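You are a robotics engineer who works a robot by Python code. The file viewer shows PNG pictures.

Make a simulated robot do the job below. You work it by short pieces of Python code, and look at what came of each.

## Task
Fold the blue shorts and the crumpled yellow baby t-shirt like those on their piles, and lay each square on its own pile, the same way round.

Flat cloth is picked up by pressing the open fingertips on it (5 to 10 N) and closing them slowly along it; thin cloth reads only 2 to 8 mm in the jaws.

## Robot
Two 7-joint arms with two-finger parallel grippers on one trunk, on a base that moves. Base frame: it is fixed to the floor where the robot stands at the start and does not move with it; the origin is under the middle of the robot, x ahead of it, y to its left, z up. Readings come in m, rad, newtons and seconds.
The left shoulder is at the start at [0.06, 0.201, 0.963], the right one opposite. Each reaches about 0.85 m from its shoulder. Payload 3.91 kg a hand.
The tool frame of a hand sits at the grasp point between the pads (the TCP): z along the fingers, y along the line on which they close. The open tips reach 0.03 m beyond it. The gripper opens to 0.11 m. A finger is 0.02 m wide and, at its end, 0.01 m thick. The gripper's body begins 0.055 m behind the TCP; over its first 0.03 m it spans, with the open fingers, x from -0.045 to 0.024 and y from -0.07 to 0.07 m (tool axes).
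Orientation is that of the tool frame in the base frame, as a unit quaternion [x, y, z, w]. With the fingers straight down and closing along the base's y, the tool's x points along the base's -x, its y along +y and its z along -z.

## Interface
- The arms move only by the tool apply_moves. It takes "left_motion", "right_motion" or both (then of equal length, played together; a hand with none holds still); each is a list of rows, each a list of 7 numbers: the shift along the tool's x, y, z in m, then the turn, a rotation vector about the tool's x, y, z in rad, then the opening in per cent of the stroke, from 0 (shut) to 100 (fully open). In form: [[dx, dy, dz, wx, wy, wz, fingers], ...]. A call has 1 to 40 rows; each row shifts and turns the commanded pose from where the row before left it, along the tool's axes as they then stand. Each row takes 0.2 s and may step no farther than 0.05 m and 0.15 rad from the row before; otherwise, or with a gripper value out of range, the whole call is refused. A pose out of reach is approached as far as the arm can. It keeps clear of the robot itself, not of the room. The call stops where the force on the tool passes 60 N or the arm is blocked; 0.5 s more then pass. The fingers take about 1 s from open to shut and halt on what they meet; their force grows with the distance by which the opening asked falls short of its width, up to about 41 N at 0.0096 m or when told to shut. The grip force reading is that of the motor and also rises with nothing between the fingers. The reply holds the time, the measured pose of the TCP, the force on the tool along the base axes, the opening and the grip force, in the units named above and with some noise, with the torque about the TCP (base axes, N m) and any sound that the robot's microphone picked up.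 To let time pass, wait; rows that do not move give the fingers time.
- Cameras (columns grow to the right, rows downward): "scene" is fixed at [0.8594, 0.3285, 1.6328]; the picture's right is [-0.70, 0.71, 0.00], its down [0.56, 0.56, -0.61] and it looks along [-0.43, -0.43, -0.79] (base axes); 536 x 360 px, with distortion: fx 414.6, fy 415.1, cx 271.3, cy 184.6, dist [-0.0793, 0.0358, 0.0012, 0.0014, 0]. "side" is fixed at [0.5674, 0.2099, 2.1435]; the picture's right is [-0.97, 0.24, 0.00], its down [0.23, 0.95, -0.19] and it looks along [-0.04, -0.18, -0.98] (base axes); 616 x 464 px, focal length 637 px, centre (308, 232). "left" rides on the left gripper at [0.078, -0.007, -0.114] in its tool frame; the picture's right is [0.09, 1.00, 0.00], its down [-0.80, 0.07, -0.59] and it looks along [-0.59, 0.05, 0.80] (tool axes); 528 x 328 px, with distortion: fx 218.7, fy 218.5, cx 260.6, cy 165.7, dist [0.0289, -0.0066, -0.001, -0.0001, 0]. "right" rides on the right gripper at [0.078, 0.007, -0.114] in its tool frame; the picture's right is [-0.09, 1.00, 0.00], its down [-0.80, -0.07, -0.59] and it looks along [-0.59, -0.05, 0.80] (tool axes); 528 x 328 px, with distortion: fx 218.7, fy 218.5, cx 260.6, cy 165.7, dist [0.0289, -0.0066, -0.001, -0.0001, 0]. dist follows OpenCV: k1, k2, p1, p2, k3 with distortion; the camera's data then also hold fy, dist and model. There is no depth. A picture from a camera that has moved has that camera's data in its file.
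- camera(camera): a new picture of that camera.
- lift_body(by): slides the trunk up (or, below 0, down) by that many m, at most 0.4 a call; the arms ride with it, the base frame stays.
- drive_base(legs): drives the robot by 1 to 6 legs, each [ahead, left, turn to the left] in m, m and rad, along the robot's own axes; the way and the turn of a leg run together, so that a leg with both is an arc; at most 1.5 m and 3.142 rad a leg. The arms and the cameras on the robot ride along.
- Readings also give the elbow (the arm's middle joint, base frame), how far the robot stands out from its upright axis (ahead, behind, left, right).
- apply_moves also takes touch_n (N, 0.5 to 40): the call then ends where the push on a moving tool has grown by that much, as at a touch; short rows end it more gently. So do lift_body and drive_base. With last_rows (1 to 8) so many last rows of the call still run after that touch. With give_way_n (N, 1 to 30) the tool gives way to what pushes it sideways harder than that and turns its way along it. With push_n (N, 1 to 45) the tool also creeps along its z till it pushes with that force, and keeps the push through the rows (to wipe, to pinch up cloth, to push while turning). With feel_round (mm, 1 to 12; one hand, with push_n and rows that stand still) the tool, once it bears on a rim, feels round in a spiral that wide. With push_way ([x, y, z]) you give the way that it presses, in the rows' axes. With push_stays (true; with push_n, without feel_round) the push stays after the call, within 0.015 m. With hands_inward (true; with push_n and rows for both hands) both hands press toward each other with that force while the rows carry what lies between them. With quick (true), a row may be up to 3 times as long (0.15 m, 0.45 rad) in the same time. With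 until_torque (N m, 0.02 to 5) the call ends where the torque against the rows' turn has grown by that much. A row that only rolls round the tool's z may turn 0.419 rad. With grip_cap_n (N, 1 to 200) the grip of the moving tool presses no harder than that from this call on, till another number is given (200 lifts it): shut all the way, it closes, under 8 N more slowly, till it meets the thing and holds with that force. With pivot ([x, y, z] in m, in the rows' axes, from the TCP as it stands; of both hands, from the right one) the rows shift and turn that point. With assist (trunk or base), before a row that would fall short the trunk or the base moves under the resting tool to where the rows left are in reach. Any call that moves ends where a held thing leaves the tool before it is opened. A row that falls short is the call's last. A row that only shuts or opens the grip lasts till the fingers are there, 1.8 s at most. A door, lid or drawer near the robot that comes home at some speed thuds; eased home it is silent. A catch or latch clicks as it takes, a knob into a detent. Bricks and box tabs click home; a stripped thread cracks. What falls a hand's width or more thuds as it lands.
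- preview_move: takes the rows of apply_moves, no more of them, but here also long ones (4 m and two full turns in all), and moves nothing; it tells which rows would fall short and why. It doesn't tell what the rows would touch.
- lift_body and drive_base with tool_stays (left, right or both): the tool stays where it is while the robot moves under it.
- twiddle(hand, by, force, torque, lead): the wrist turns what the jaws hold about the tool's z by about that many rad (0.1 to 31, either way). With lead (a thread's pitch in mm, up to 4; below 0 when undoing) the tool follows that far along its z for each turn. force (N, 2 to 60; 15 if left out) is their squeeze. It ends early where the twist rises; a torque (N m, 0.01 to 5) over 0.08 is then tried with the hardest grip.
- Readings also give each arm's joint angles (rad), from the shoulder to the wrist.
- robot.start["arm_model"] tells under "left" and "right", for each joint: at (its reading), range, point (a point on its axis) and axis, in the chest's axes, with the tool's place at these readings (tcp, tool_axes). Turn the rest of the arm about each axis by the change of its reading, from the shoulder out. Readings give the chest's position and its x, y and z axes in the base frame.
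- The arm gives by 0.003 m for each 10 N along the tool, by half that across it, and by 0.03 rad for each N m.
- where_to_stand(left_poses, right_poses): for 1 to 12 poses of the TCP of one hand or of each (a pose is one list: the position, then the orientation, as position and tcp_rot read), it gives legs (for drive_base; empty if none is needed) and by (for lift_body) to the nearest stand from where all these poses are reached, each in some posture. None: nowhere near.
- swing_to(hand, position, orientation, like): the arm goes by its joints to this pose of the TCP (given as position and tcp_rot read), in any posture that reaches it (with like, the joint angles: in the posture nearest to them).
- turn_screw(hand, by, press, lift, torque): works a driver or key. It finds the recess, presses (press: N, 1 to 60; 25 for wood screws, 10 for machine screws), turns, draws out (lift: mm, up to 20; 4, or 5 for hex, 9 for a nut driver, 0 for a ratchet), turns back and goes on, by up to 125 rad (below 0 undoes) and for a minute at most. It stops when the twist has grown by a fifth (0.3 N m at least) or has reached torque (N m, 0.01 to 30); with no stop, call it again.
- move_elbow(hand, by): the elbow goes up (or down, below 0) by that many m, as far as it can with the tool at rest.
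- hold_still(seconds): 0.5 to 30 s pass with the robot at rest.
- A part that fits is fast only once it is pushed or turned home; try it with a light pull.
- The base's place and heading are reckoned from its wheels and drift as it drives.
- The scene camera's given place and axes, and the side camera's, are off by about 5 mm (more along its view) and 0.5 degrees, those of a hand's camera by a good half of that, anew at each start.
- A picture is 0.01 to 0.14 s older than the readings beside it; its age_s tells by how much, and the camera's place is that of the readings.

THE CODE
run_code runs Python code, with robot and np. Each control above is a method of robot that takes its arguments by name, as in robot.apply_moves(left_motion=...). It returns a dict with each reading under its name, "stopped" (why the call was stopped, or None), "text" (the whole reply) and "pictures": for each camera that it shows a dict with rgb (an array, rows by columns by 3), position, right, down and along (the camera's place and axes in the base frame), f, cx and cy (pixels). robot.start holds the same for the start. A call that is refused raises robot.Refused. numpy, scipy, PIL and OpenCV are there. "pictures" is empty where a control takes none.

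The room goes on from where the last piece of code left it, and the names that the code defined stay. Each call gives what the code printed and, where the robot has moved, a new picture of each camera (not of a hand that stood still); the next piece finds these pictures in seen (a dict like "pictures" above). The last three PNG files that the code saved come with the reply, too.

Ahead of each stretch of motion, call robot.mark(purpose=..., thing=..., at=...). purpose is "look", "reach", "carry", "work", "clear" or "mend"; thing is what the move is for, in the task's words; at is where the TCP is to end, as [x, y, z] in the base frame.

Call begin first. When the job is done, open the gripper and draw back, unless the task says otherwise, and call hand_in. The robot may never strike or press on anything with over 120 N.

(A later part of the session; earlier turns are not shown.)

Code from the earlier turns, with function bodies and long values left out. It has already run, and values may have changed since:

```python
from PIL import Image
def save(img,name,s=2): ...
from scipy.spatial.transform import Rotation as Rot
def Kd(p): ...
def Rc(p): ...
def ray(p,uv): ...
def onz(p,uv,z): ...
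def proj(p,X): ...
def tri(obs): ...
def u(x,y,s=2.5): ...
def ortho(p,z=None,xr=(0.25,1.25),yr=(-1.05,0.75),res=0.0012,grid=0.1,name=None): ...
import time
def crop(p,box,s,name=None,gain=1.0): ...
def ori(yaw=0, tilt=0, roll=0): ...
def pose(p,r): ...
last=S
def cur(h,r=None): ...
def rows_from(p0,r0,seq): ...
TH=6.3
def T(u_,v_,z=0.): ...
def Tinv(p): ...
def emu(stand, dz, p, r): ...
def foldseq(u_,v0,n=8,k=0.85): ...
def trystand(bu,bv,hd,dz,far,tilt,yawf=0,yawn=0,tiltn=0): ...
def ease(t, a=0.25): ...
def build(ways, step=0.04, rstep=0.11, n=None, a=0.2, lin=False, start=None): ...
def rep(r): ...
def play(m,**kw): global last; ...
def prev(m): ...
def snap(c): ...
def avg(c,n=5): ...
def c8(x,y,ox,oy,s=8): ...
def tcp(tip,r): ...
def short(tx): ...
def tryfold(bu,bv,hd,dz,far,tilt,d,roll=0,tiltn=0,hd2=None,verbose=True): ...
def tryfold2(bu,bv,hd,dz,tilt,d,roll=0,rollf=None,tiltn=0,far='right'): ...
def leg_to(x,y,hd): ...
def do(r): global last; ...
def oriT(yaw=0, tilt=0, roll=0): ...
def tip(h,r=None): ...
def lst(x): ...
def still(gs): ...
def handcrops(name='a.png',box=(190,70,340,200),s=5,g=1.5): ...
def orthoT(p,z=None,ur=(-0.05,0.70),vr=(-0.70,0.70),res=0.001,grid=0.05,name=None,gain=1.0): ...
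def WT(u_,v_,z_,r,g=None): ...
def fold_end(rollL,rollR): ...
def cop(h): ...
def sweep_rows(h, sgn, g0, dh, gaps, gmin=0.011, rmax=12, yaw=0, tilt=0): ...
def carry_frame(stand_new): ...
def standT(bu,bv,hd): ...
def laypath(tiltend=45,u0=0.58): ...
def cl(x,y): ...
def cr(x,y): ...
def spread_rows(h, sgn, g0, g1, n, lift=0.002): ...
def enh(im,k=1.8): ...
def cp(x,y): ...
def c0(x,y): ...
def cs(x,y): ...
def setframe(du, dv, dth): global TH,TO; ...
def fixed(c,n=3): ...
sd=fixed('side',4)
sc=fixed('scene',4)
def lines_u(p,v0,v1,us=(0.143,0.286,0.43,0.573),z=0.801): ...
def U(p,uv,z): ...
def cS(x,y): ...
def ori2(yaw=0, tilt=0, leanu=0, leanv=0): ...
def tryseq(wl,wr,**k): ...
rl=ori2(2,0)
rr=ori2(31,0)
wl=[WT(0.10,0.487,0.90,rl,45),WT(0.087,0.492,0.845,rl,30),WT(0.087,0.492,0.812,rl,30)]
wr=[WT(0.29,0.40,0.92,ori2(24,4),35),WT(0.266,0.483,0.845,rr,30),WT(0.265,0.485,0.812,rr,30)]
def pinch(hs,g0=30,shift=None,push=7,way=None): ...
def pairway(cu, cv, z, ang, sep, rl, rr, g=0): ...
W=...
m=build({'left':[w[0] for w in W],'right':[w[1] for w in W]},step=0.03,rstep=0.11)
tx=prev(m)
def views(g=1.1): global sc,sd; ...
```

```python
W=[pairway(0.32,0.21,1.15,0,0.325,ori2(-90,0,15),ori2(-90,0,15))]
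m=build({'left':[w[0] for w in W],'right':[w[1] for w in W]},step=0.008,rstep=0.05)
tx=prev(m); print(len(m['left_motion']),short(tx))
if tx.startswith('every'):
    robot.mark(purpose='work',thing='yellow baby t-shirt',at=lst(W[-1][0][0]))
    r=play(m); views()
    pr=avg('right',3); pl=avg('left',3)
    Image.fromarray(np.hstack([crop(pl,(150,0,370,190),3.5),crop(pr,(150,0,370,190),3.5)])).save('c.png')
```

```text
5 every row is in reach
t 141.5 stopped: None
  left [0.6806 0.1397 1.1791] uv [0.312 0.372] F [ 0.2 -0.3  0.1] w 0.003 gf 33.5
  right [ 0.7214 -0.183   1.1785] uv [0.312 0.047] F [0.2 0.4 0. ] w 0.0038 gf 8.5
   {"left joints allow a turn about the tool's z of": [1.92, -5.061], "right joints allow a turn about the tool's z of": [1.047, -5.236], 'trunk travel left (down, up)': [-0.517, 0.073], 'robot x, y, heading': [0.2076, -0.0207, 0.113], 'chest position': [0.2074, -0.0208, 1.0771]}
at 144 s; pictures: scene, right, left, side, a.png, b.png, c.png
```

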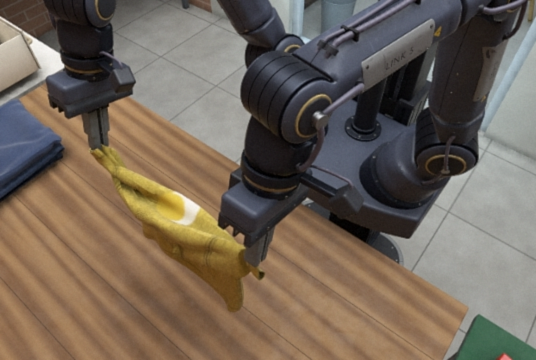

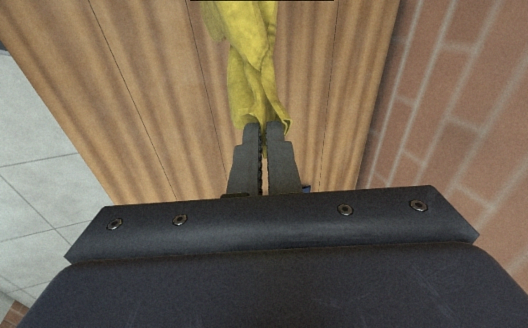

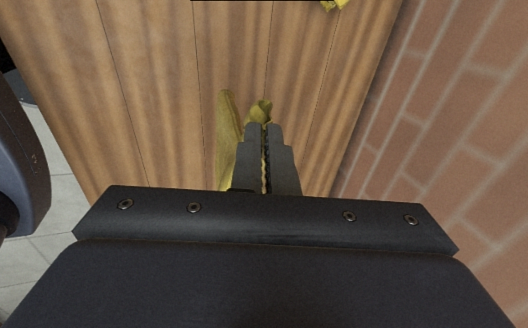

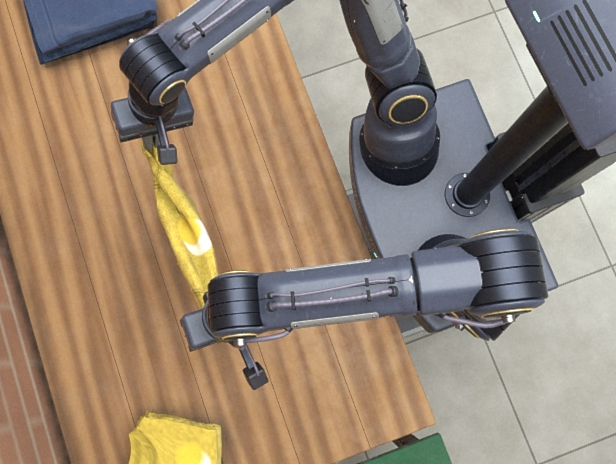

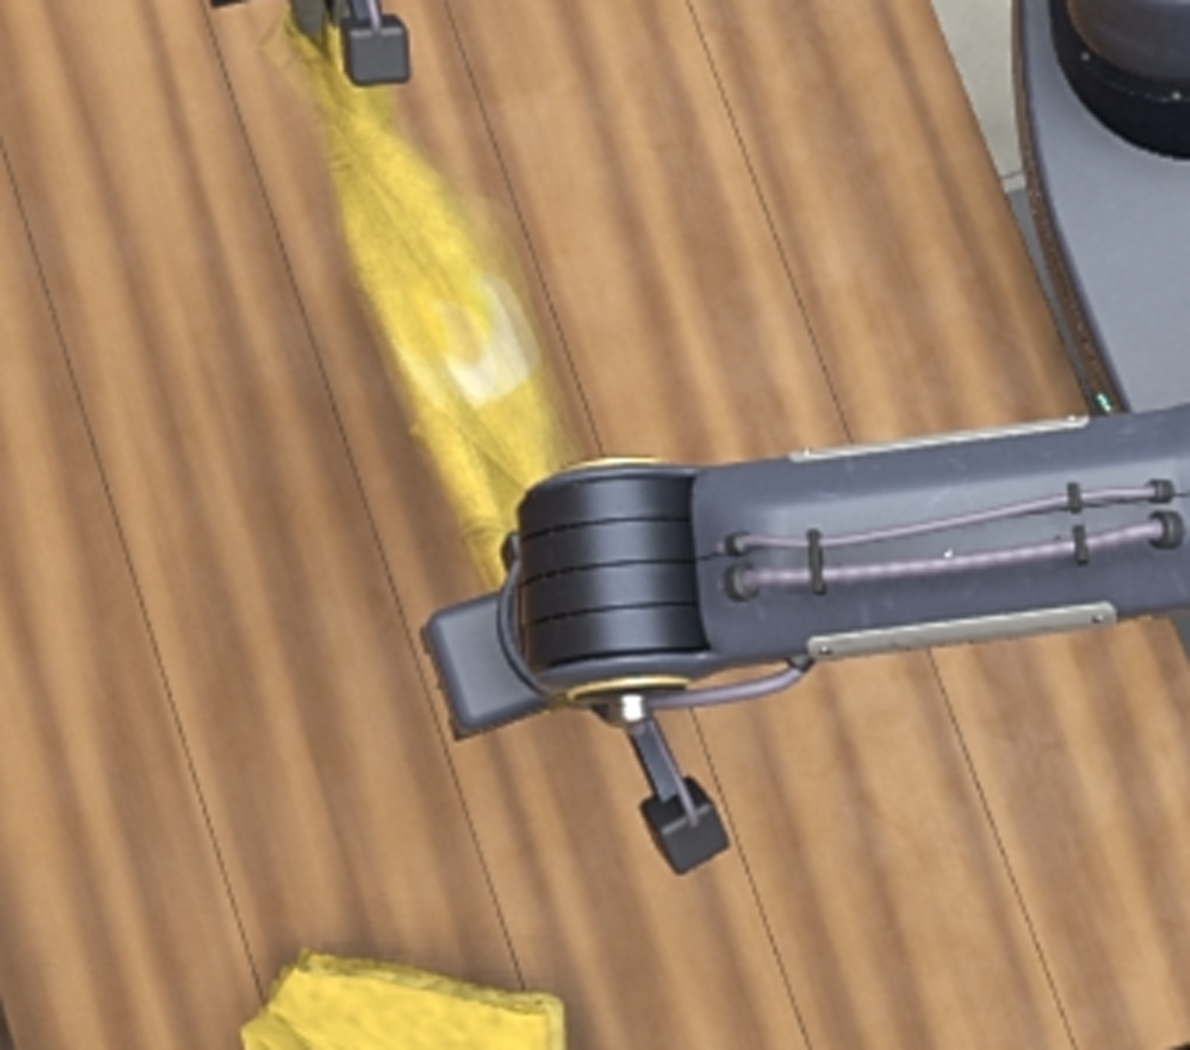

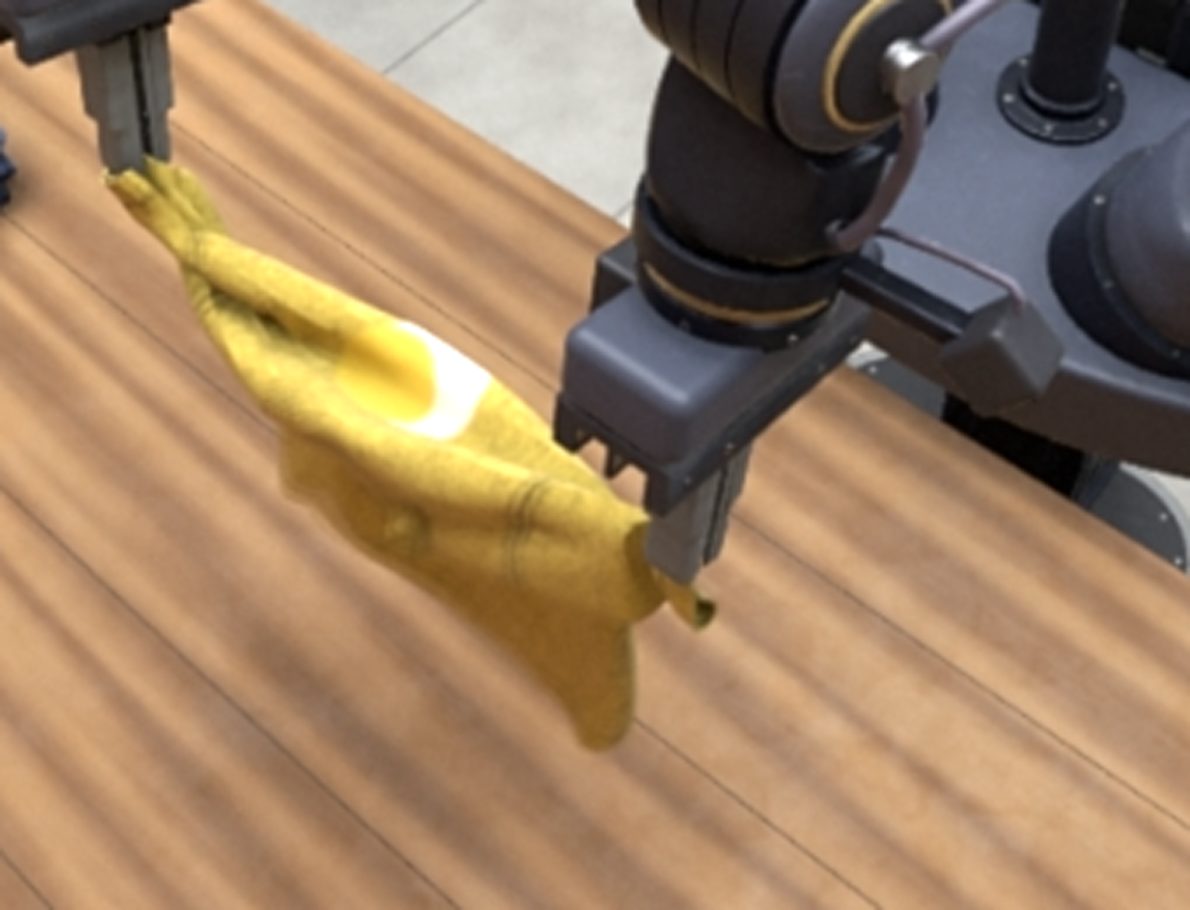

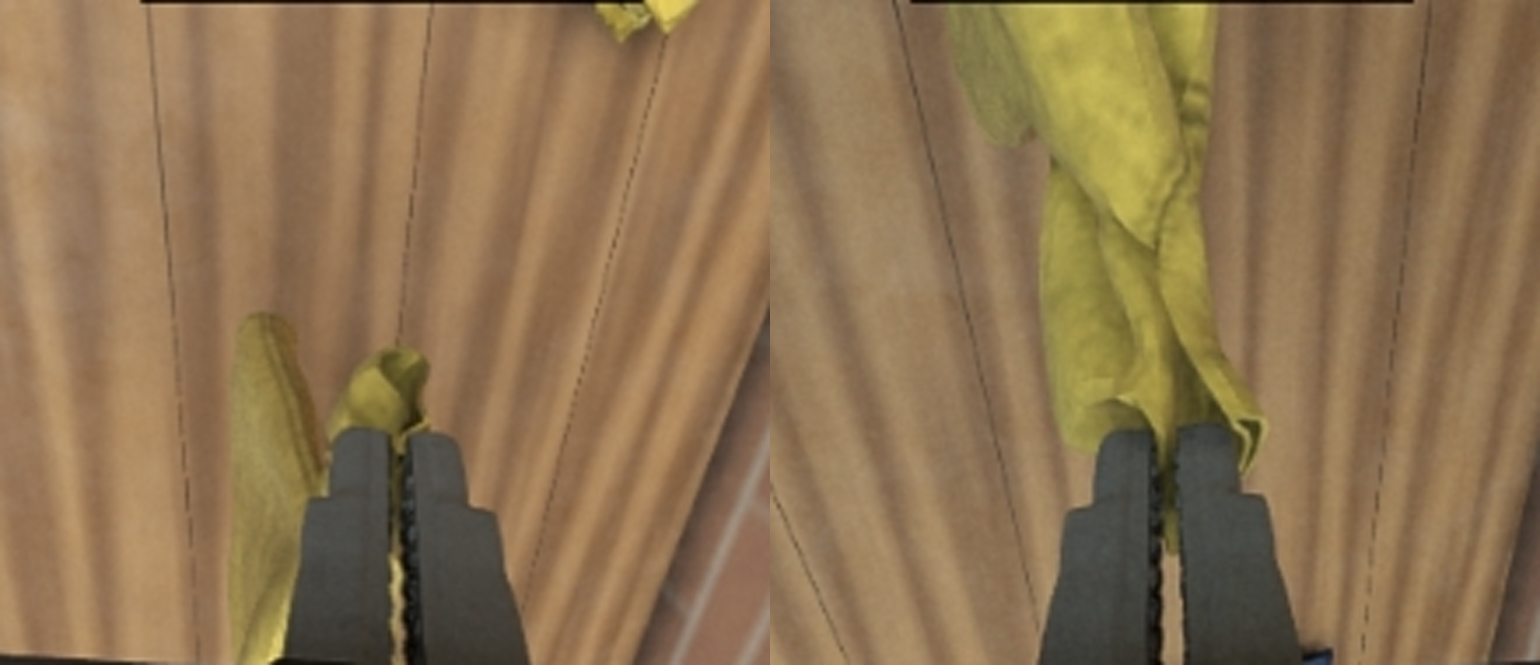

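```python
def both(W): return {'left':[w[0] for w in W],'right':[w[1] for w in W]}
def o9(l): return ori2(-90,0,l)
W=[pairway(0.19,0.20,1.10,0,0.328,o9(10),o9(10)),pairway(0.15,0.20,1.05,0,0.33,o9(8),o9(8)),pairway(0.20,0.20,1.0,0,0.33,o9(14),o9(14)),pairway(0.30,0.20,0.935,0,0.33,o9(26),o9(26)),pairway(0.40,0.20,0.875,0,0.33,o9(36),o9(36))]
m=build(both(W),step=0.025,a=0.15)
tx=prev(m); print(len(m['left_motion']),short(tx))
if tx.startswith('every'):
    robot.mark(purpose='work',thing='yellow baby t-shirt',at=lst(W[-1][0][0]))
    r=play(m); views()
```

```text
24 every row is in reach
t 149.0 stopped: None
  left [0.7508 0.1414 0.8993] uv [0.382 0.365] F [ 0.1 -0.5 -0.4] w 0.003 gf 33.5
  right [ 0.7928 -0.1866  0.8993] uv [0.383 0.034] F [ 0.1  0.1 -0.3] w 0.0034 gf 8.6
   {"left joints allow a turn about the tool's z of": [3.84, -5.934], "right joints allow a turn about the tool's z of": [0.0, -6.283], 'trunk travel left (down, up)': [-0.517, 0.073], 'robot x, y, heading': [0.2076, -0.0207, 0.113], 'chest position': [0.208, -0.021, 1.0773]}
at 149 s; pictures: scene, right, left, side, a.png, b.png
```

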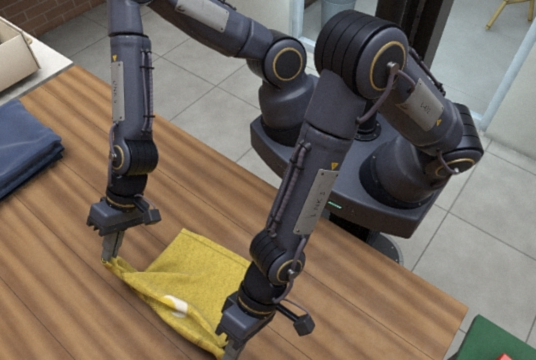

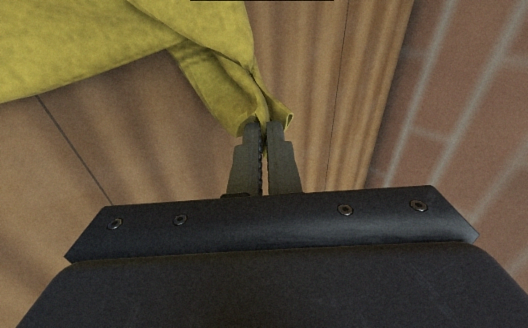

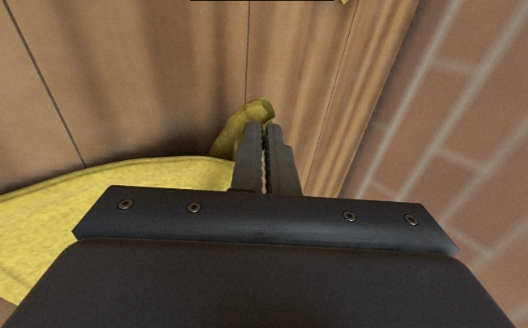

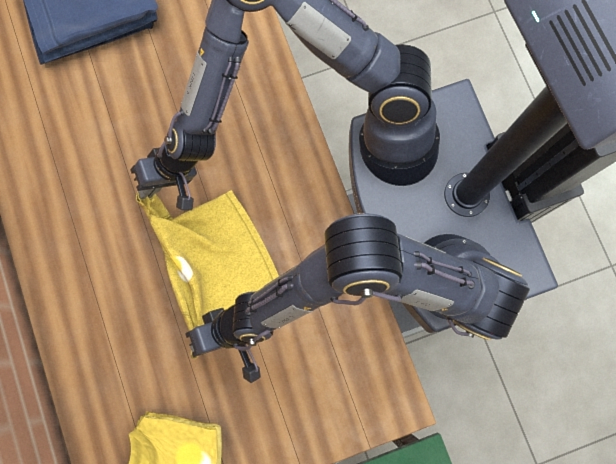

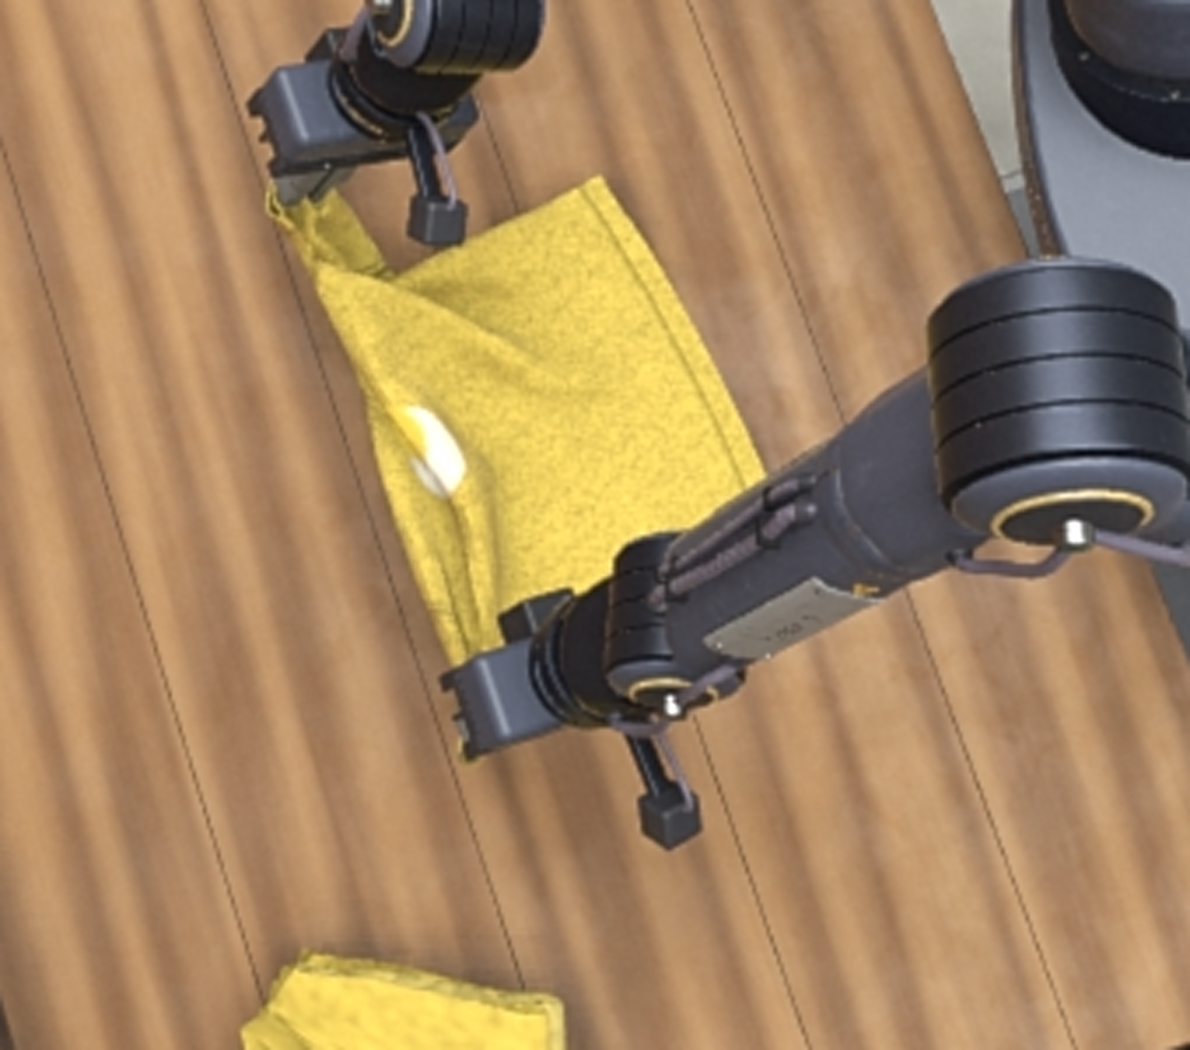

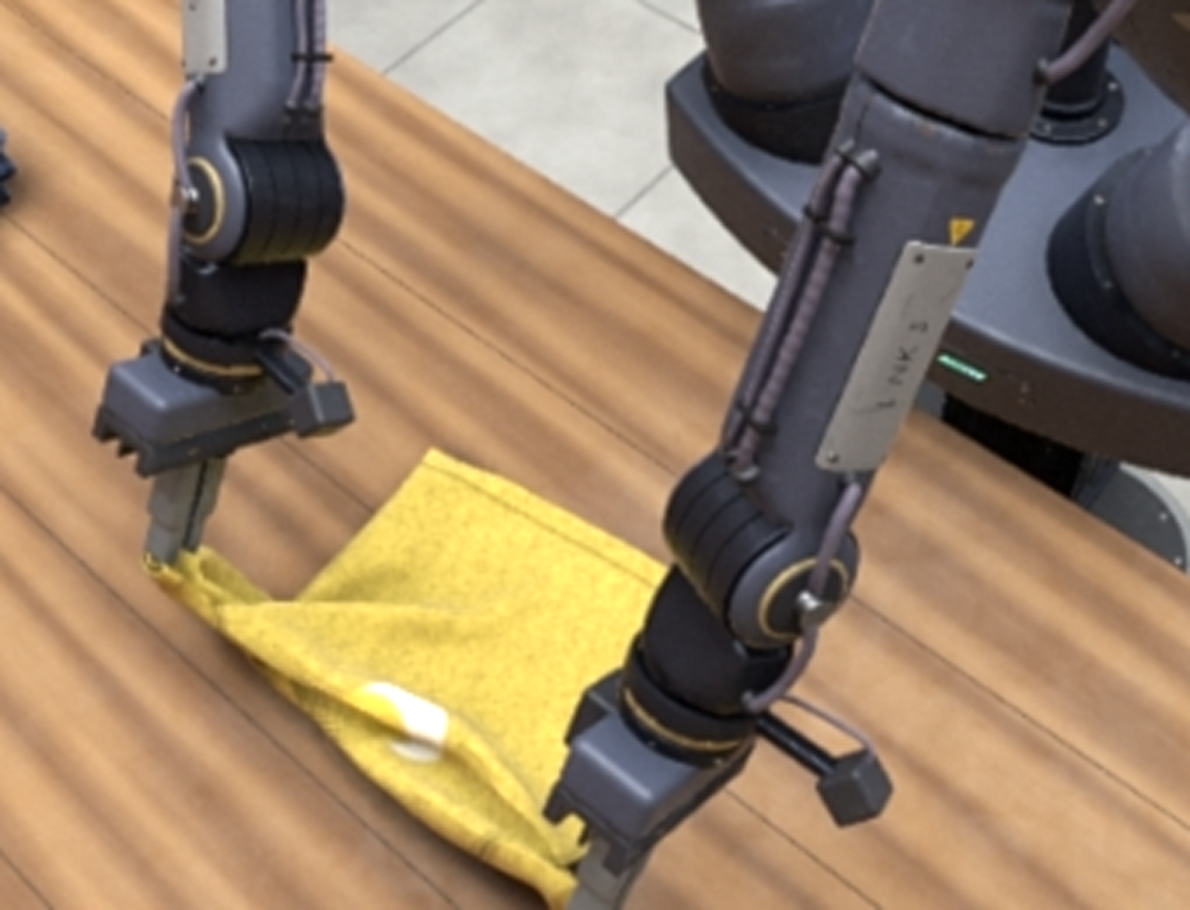

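```python
robot.mark(purpose='work',thing='yellow baby t-shirt',at=lst(pairway(0.41,0.2,0.83,0,0.33,o9(36),o9(36))[0][0]))
r=play(build(both([pairway(0.408,0.20,0.832,0,0.33,o9(36),o9(36))]),step=0.015))
W=[pairway(0.408,0.20,0.834,0,0.33,o9(36),o9(36),28)]
robot.mark(purpose='clear',thing='yellow baby t-shirt',at=lst(T(0.22,0.38,0.96)))
r=play(build(both(W),n=2,a=0))
W=[pairway(0.385,0.20,0.875,0,0.35,o9(32),o9(32),30),pairway(0.28,0.20,0.93,0,0.38,ori2(-45,0,14),ori2(-45,0,14),30),pairway(0.19,0.20,0.92,0,0.36,ori2(0,0),ori2(0,0),30)]
m=build(both(W),step=0.035,rstep=0.13)
tx=prev(m); print(len(m['left_motion']),short(tx))
if tx.startswith('every'):
    robot.mark(purpose='reach',thing='yellow baby t-shirt',at=lst(W[-1][0][0]))
    r=play(m)
    sd=fixed('side',4); sc=fixed('scene',4); pl=avg('left',3); pr=avg('right',3)
    a=orthoT(sd,ur=(0.12,0.55),vr=(-0.05,0.45),res=0.0007,grid=0.05); b=orthoT(sc,ur=(0.12,0.55),vr=(-0.05,0.45),res=0.0007,grid=0.05,gain=1.2)
    c=orthoT(pl,ur=(0.12,0.55),vr=(-0.05,0.45),res=0.0007,grid=0.05); d=orthoT(pr,ur=(0.12,0.55),vr=(-0.05,0.45),res=0.0007,grid=0.05,gain=1.1)
    Image.fromarray(np.vstack([np.hstack([a,b]),np.hstack([c,d])])).save('a.png')
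```

```text
t 150.4 stopped: None
  left [0.7586 0.1429 0.8567] uv [0.39  0.365] F [ 0.2 -0.4 -0.2] w 0.003 gf 33.6
  right [ 0.8004 -0.185   0.856 ] uv [0.39  0.035] F [-0.1  0.2  0. ] w 0.0034 gf 8.5
   {"left joints allow a turn about the tool's z of": [3.665, -6.283], "right joints allow a turn about the tool's z of": [0.873, -6.283], 'trunk travel left (down, up)': [-0.517, 0.073], 'robot x, y, heading': [0.2076, -0.0207, 0.113], 'chest position': [0.2081, -0.0211, 1.078]}
t 151.4 stopped: None
  left [0.7591 0.1418 0.8579] uv [0.39  0.364] F [ 0.3 -0.5 -0.2] w 0.0308 gf 0.2
  right [ 0.801  -0.1846  0.8588] uv [0.391 0.035] F [0.2 0.3 0.3] w 0.0308 gf 0.1
   {"left joints allow a turn about the tool's z of": [3.84, -6.283], "right joints allow a turn about the tool's z of": [0.873, -6.283], 'trunk travel left (down, up)': [-0.517, 0.073], 'robot x, y, heading': [0.2076, -0.0207, 0.113], 'chest position': [0.2081, -0.0212, 1.077]}
18 every row is in reach
t 155.7 stopped: None
  left [0.5578 0.1315 0.9502] uv [0.189 0.379] F [ 0.1 -0.1  0.2] w 0.0338 gf 0.0
  right [ 0.6031 -0.2257  0.9492] uv [0.189 0.019] F [ 0.1  0.2 -0.2] w 0.0334 gf 0.0
   {"left joints allow a turn about the tool's z of": [4.363, -3.84], "right joints allow a turn about the tool's z of": [2.443, -4.014], 'trunk travel left (down, up)': [-0.517, 0.073], 'robot x, y, heading': [0.2076, -0.0207, 0.113], 'chest position': [0.2072, -0.0213, 1.0777]}
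at 156 s; pictures: scene, right, left, side, a.png
```

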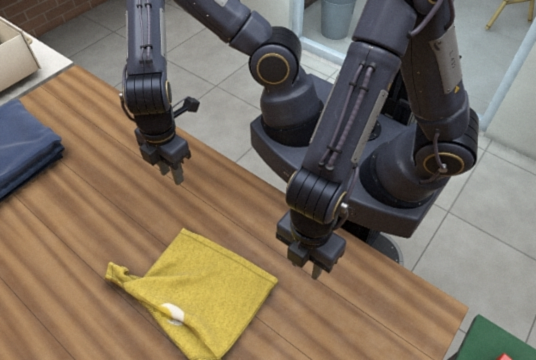

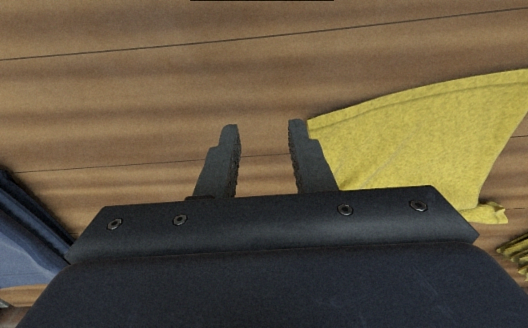

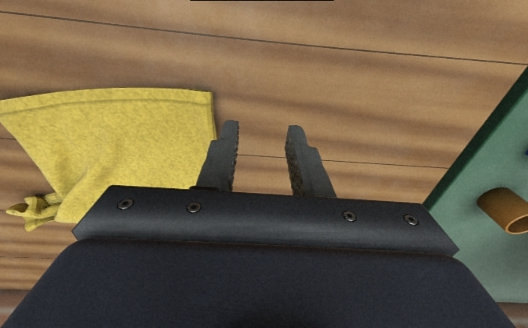

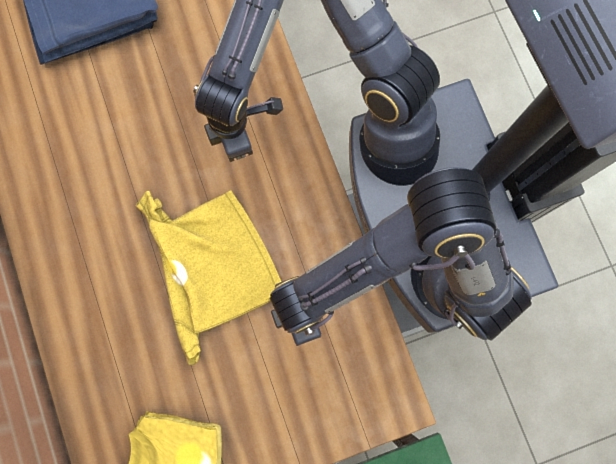

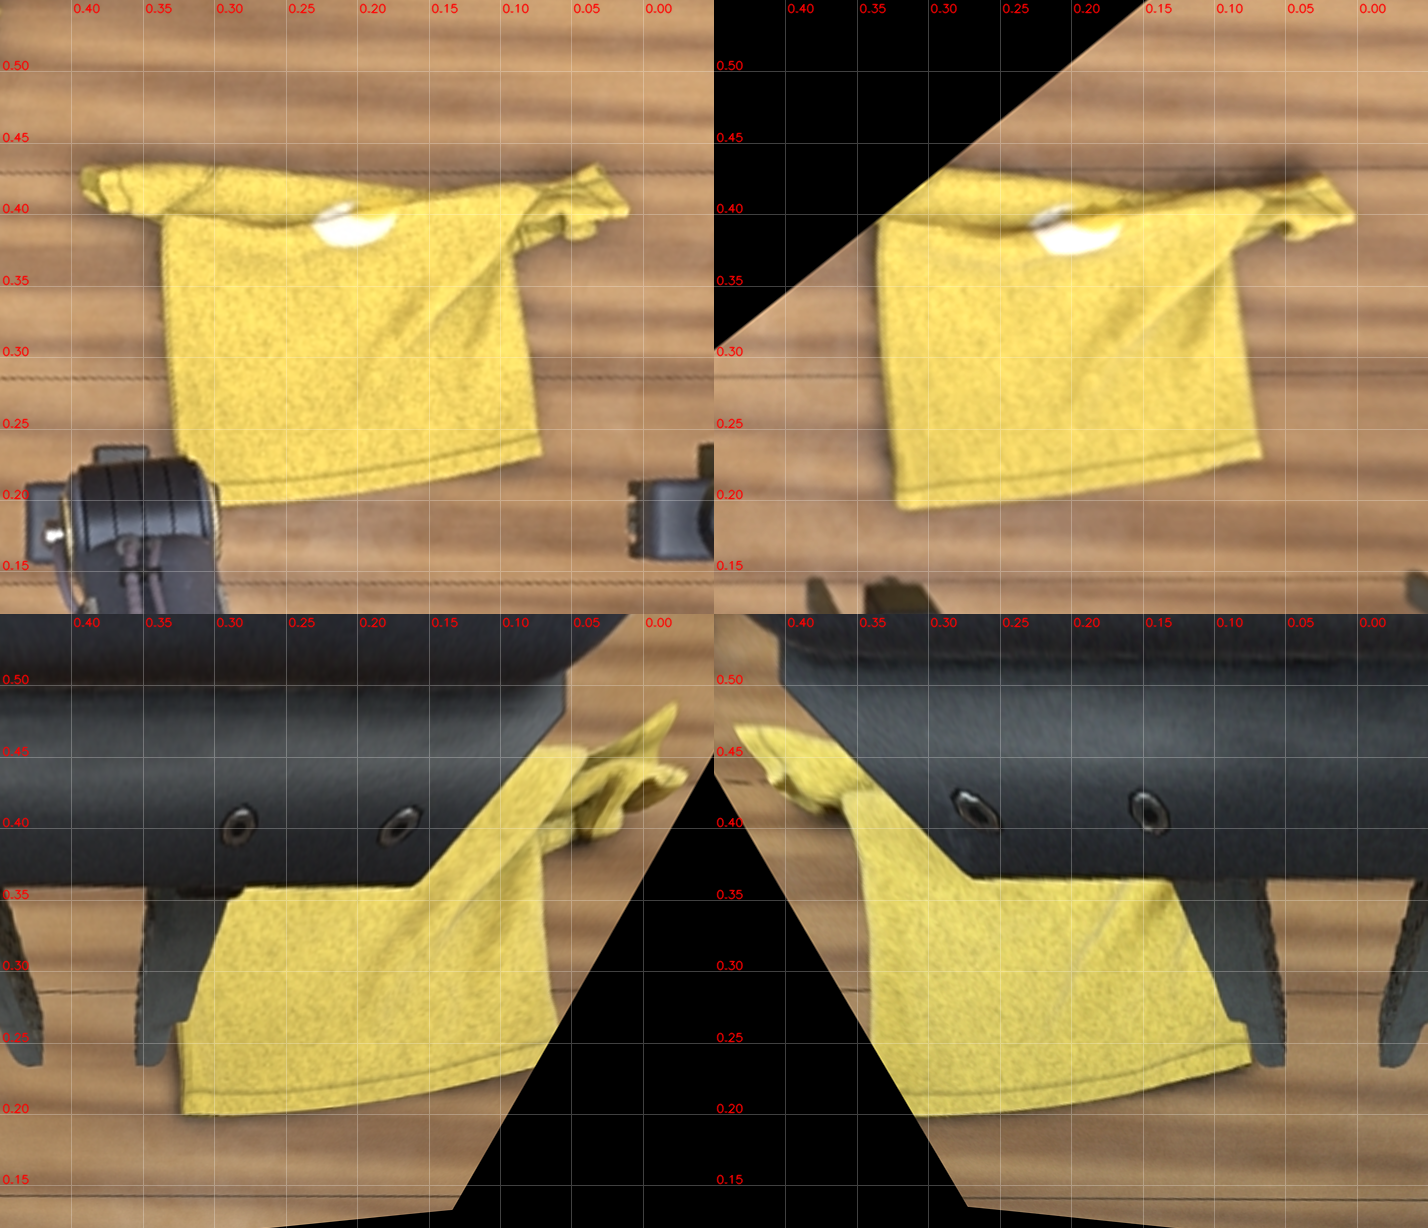

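```python
rl=ori2(-88,0,3); rr=ori2(102,0,3)
wl=[WT(0.208,0.314,0.85,rl,31),WT(0.210,0.310,0.809,rl,31)]
wr=[WT(0.236,0.082,0.85,rr,31),WT(0.240,0.087,0.809,rr,31)]
m=build({'left':wl,'right':wr},step=0.025,rstep=0.13)
tx=prev(m); print(len(m['left_motion']),short(tx))
# the rest of the way, for reach only
o=lambda y,l: ori2(y,0,l)
W=[pairway(0.23,0.20,0.95,7,0.225,o(-88,0),o(100,0)),pairway(0.16,0.22,1.19,0,0.225,o(-90,0),o(90,0)),pairway(0.085,0.22,1.16,0,0.225,o(-90,-5),o(90,-5)),pairway(0.25,0.22,1.02,0,0.225,o(-90,-5),o(90,-5)),pairway(0.455,0.22,0.83,0,0.225,o(-90,0),o(90,0))]
print(tryseq(wl+[w[0] for w in W],wr+[w[1] for w in W]))
if tx.startswith('every'):
    robot.mark(purpose='reach',thing='yellow baby t-shirt',at=lst(wl[-1][0]-[0,0,0.007]))
    r=play(m)
    r=play({'left_motion':still([31]*4),'right_motion':still([31]*4)},push_n=6)
    print(tip('left'),tip('right'))
    def copu(h):
        Rt=Rot.from_euler('z',-TH,degrees=True); F=Rt.apply(last[h+'_ft_force']); M=Rt.apply(last[h+'_moment']); d=Rt.apply(tip(h)-cur(h)[0]); M=M-np.cross(d,F)
        return F.round(1),'u',round(-M[1]/F[2],4),'v',round(M[0]/F[2],4)
    print(copu('left'),copu('right'))
    handcrops(box=(170,50,360,200),s=4,g=1.1)
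```

```text
20 every row is in reach
every row is in reach
t 159.9 stopped: None
  left [0.5862 0.0644 0.8396] uv [0.209 0.309] F [ 0.2 -0.1 -0.1] w 0.0338 gf 0.1
  right [ 0.6431 -0.1523  0.839 ] uv [0.238 0.087] F [0.  0.4 0.3] w 0.0334 gf 0.0
   {"left joints allow a turn about the tool's z of": [2.967, -5.061], "right joints allow a turn about the tool's z of": [3.665, -2.269], 'trunk travel left (down, up)': [-0.517, 0.073], 'robot x, y, heading': [0.2076, -0.0207, 0.113], 'chest position': [0.2078, -0.0212, 1.0762]}
t 161.2 stopped: None
  left [0.5866 0.064  0.8323] uv [0.21  0.309] F [-0.2  0.2  1.3] w 0.0338 gf 0.1
  right [ 0.643  -0.1529  0.832 ] uv [0.238 0.087] F [-0.2  0.3  2.7] w 0.0334 gf 0.1
   {"left joints allow a turn about the tool's z of": [2.967, -5.061], "right joints allow a turn about the tool's z of": [3.665, -2.269], 'trunk travel left (down, up)': [-0.517, 0.073], 'robot x, y, heading': [0.2076, -0.0207, 0.113], 'chest position': [0.2076, -0.0212, 1.0763]}
[0.58799864 0.06407159 0.80233271] [ 0.64443541 -0.15274096  0.80203478]
(array([-0.2,  0.2,  1.3]), 'u', np.float64(0.0149), 'v', np.float64(-0.0299)) (array([-0.2,  0.3,  2.7]), 'u', np.float64(0.0068), 'v', np.float64(-0.0118))
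at 161 s; pictures: scene, right, left, side, a.png
```

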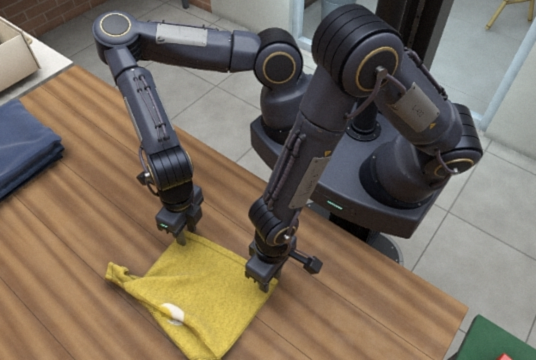

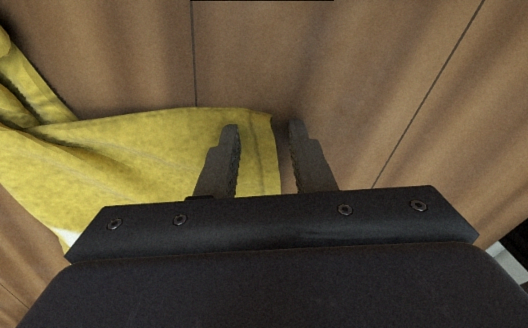

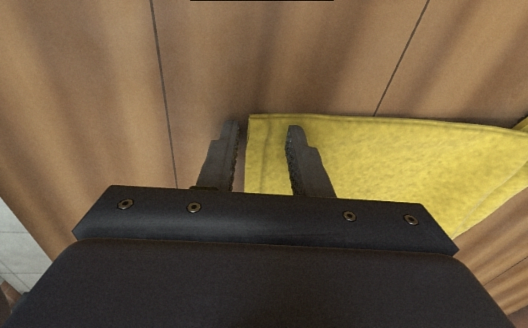

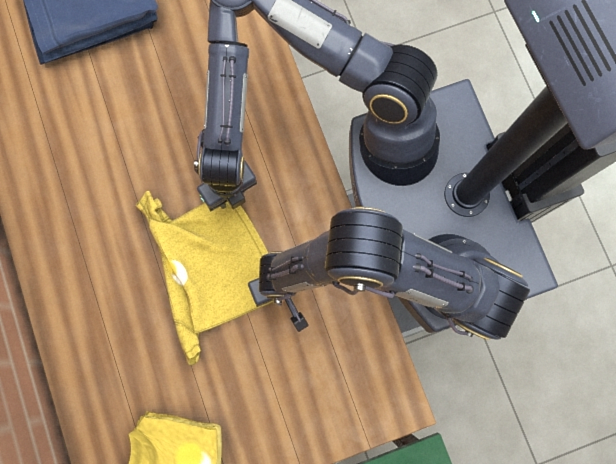

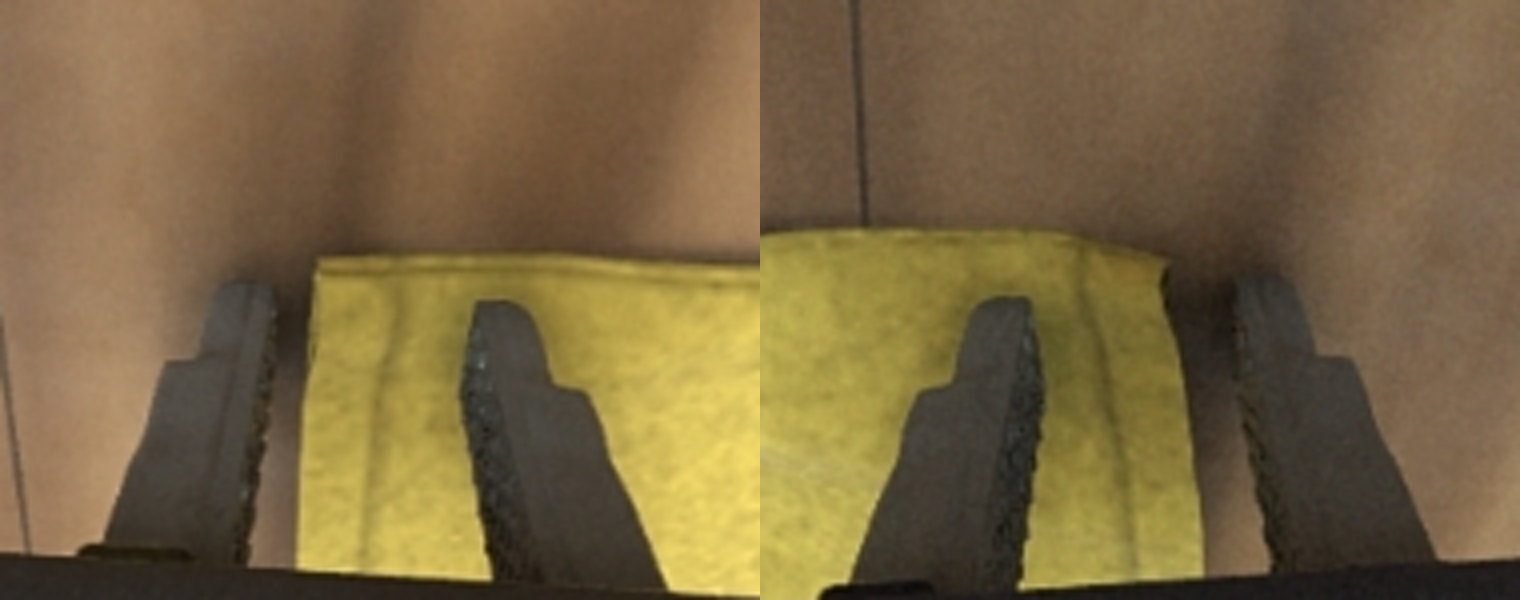

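```python
def sgn_for(h,inward):
    return 1 if cur(h)[1].apply([0,1,0])@(T(*inward)-T(0,0))>0 else -1
gaps=[0.034,0.034,0.034,0.0295,0.025,0.0205,0.016,0.0115,0.006,0,0,0]
m={h+'_motion':sweep_rows(h,sgn_for(h,(1,0)),0.034,0.0026,gaps,gmin=0.005,rmax=8) for h in('left','right')}
robot.mark(purpose='work',thing='yellow baby t-shirt',at=lst(T(0.224,0.31,0.832)))
r=play(m,push_n=7)
print(Tinv(tip('left')),Tinv(tip('right')),tip('left')[2],tip('right')[2])
handcrops(box=(170,50,360,200),s=4,g=1.1);
```

```text
t 167.6 stopped: None
  left [0.5979 0.0663 0.8323] uv [0.221 0.31 ] F [-0.6 -0.1  5.1] w 0.0027 gf 33.6
  right [ 0.6543 -0.1489  0.8318] uv [0.25  0.089] F [-1.2 -0.7  8.7] w 0.0027 gf 35.2
   {"left joints allow a turn about the tool's z of": [2.967, -5.061], "right joints allow a turn about the tool's z of": [3.665, -2.269], 'trunk travel left (down, up)': [-0.517, 0.073], 'robot x, y, heading': [0.2076, -0.0207, 0.113], 'chest position': [0.2068, -0.0213, 1.0763]}
[0.22523879 0.30957521] [0.25412944 0.08977729] 0.8025941138228296 0.8021094477188648
at 168 s; pictures: scene, right, left, side, a.png
```

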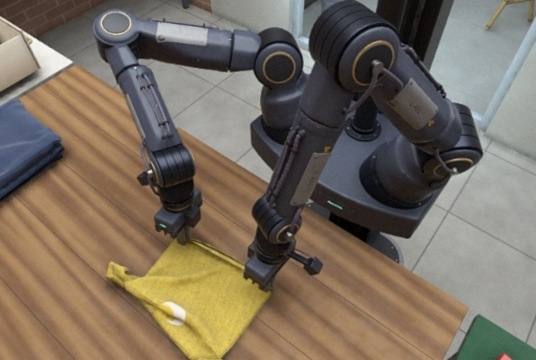

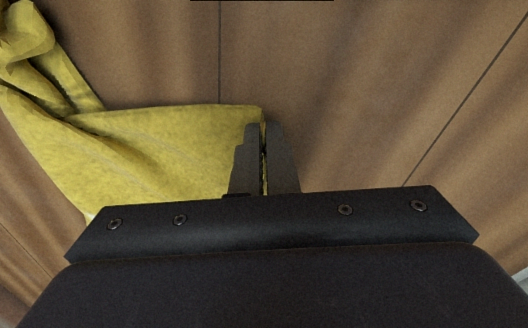

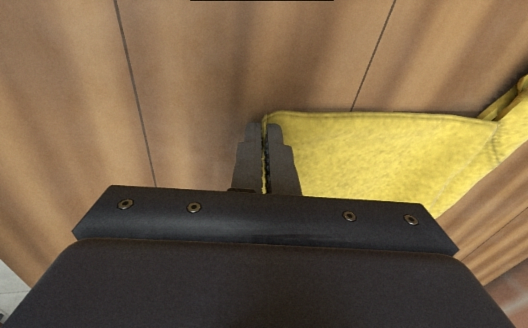

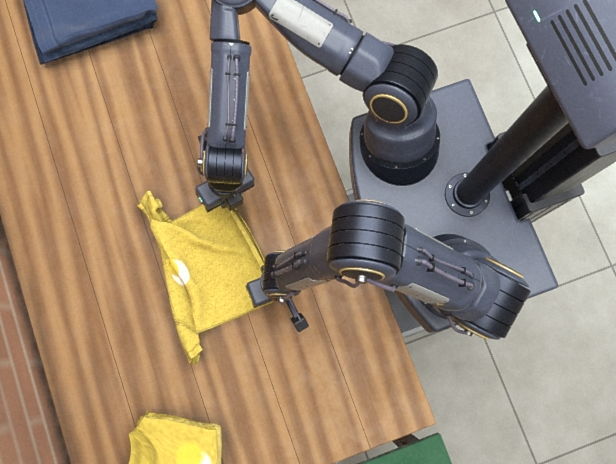

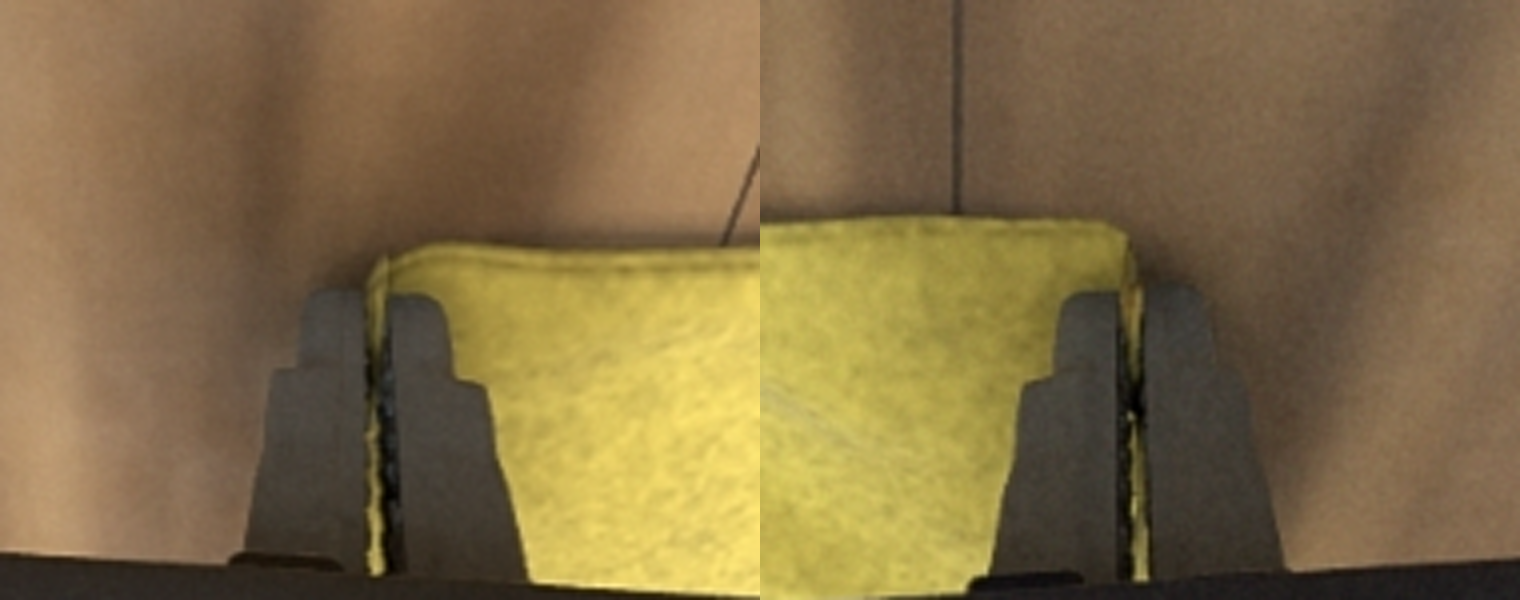

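```python
SEP=0.223
W=[pairway(0.27,0.20,0.93,6,SEP,o(-88,3),o(100,3)),pairway(0.27,0.21,1.10,2,SEP,o(-90,0),o(94,0)),pairway(0.21,0.22,1.20,0,SEP,o(-92,0),o(92,0))]
m=build(both(W),step=0.03,a=0.25)
tx=prev(m); print(len(m['left_motion']),short(tx))
if tx.startswith('every'):
    robot.mark(purpose='work',thing='yellow baby t-shirt',at=lst(W[-1][0][0]))
    r=play(m); time.sleep(2); views()
    pr=avg('right',2); pl=avg('left',2)
    Image.fromarray(np.hstack([crop(pl,(150,0,370,190),3.5),crop(pr,(150,0,370,190),3.5)])).save('c.png')
```

```text
19 every row is in reach
t 175.7 stopped: None
  left [0.5838 0.0858 1.2282] uv [0.21  0.331] F [ 0.  -0.1 -0.2] w 0.0027 gf 33.9
  right [ 0.613  -0.1314  1.2279] uv [0.211 0.112] F [ 0.1  0.4 -0.1] w 0.0023 gf 34.8
   {"left joints allow a turn about the tool's z of": [2.094, -4.887], "right joints allow a turn about the tool's z of": [4.014, -2.269], 'trunk travel left (down, up)': [-0.517, 0.073], 'robot x, y, heading': [0.2076, -0.0207, 0.113], 'chest position': [0.2071, -0.0208, 1.0772]}
at 178 s; pictures: scene, right, left, side, a.png, b.png, c.png
```

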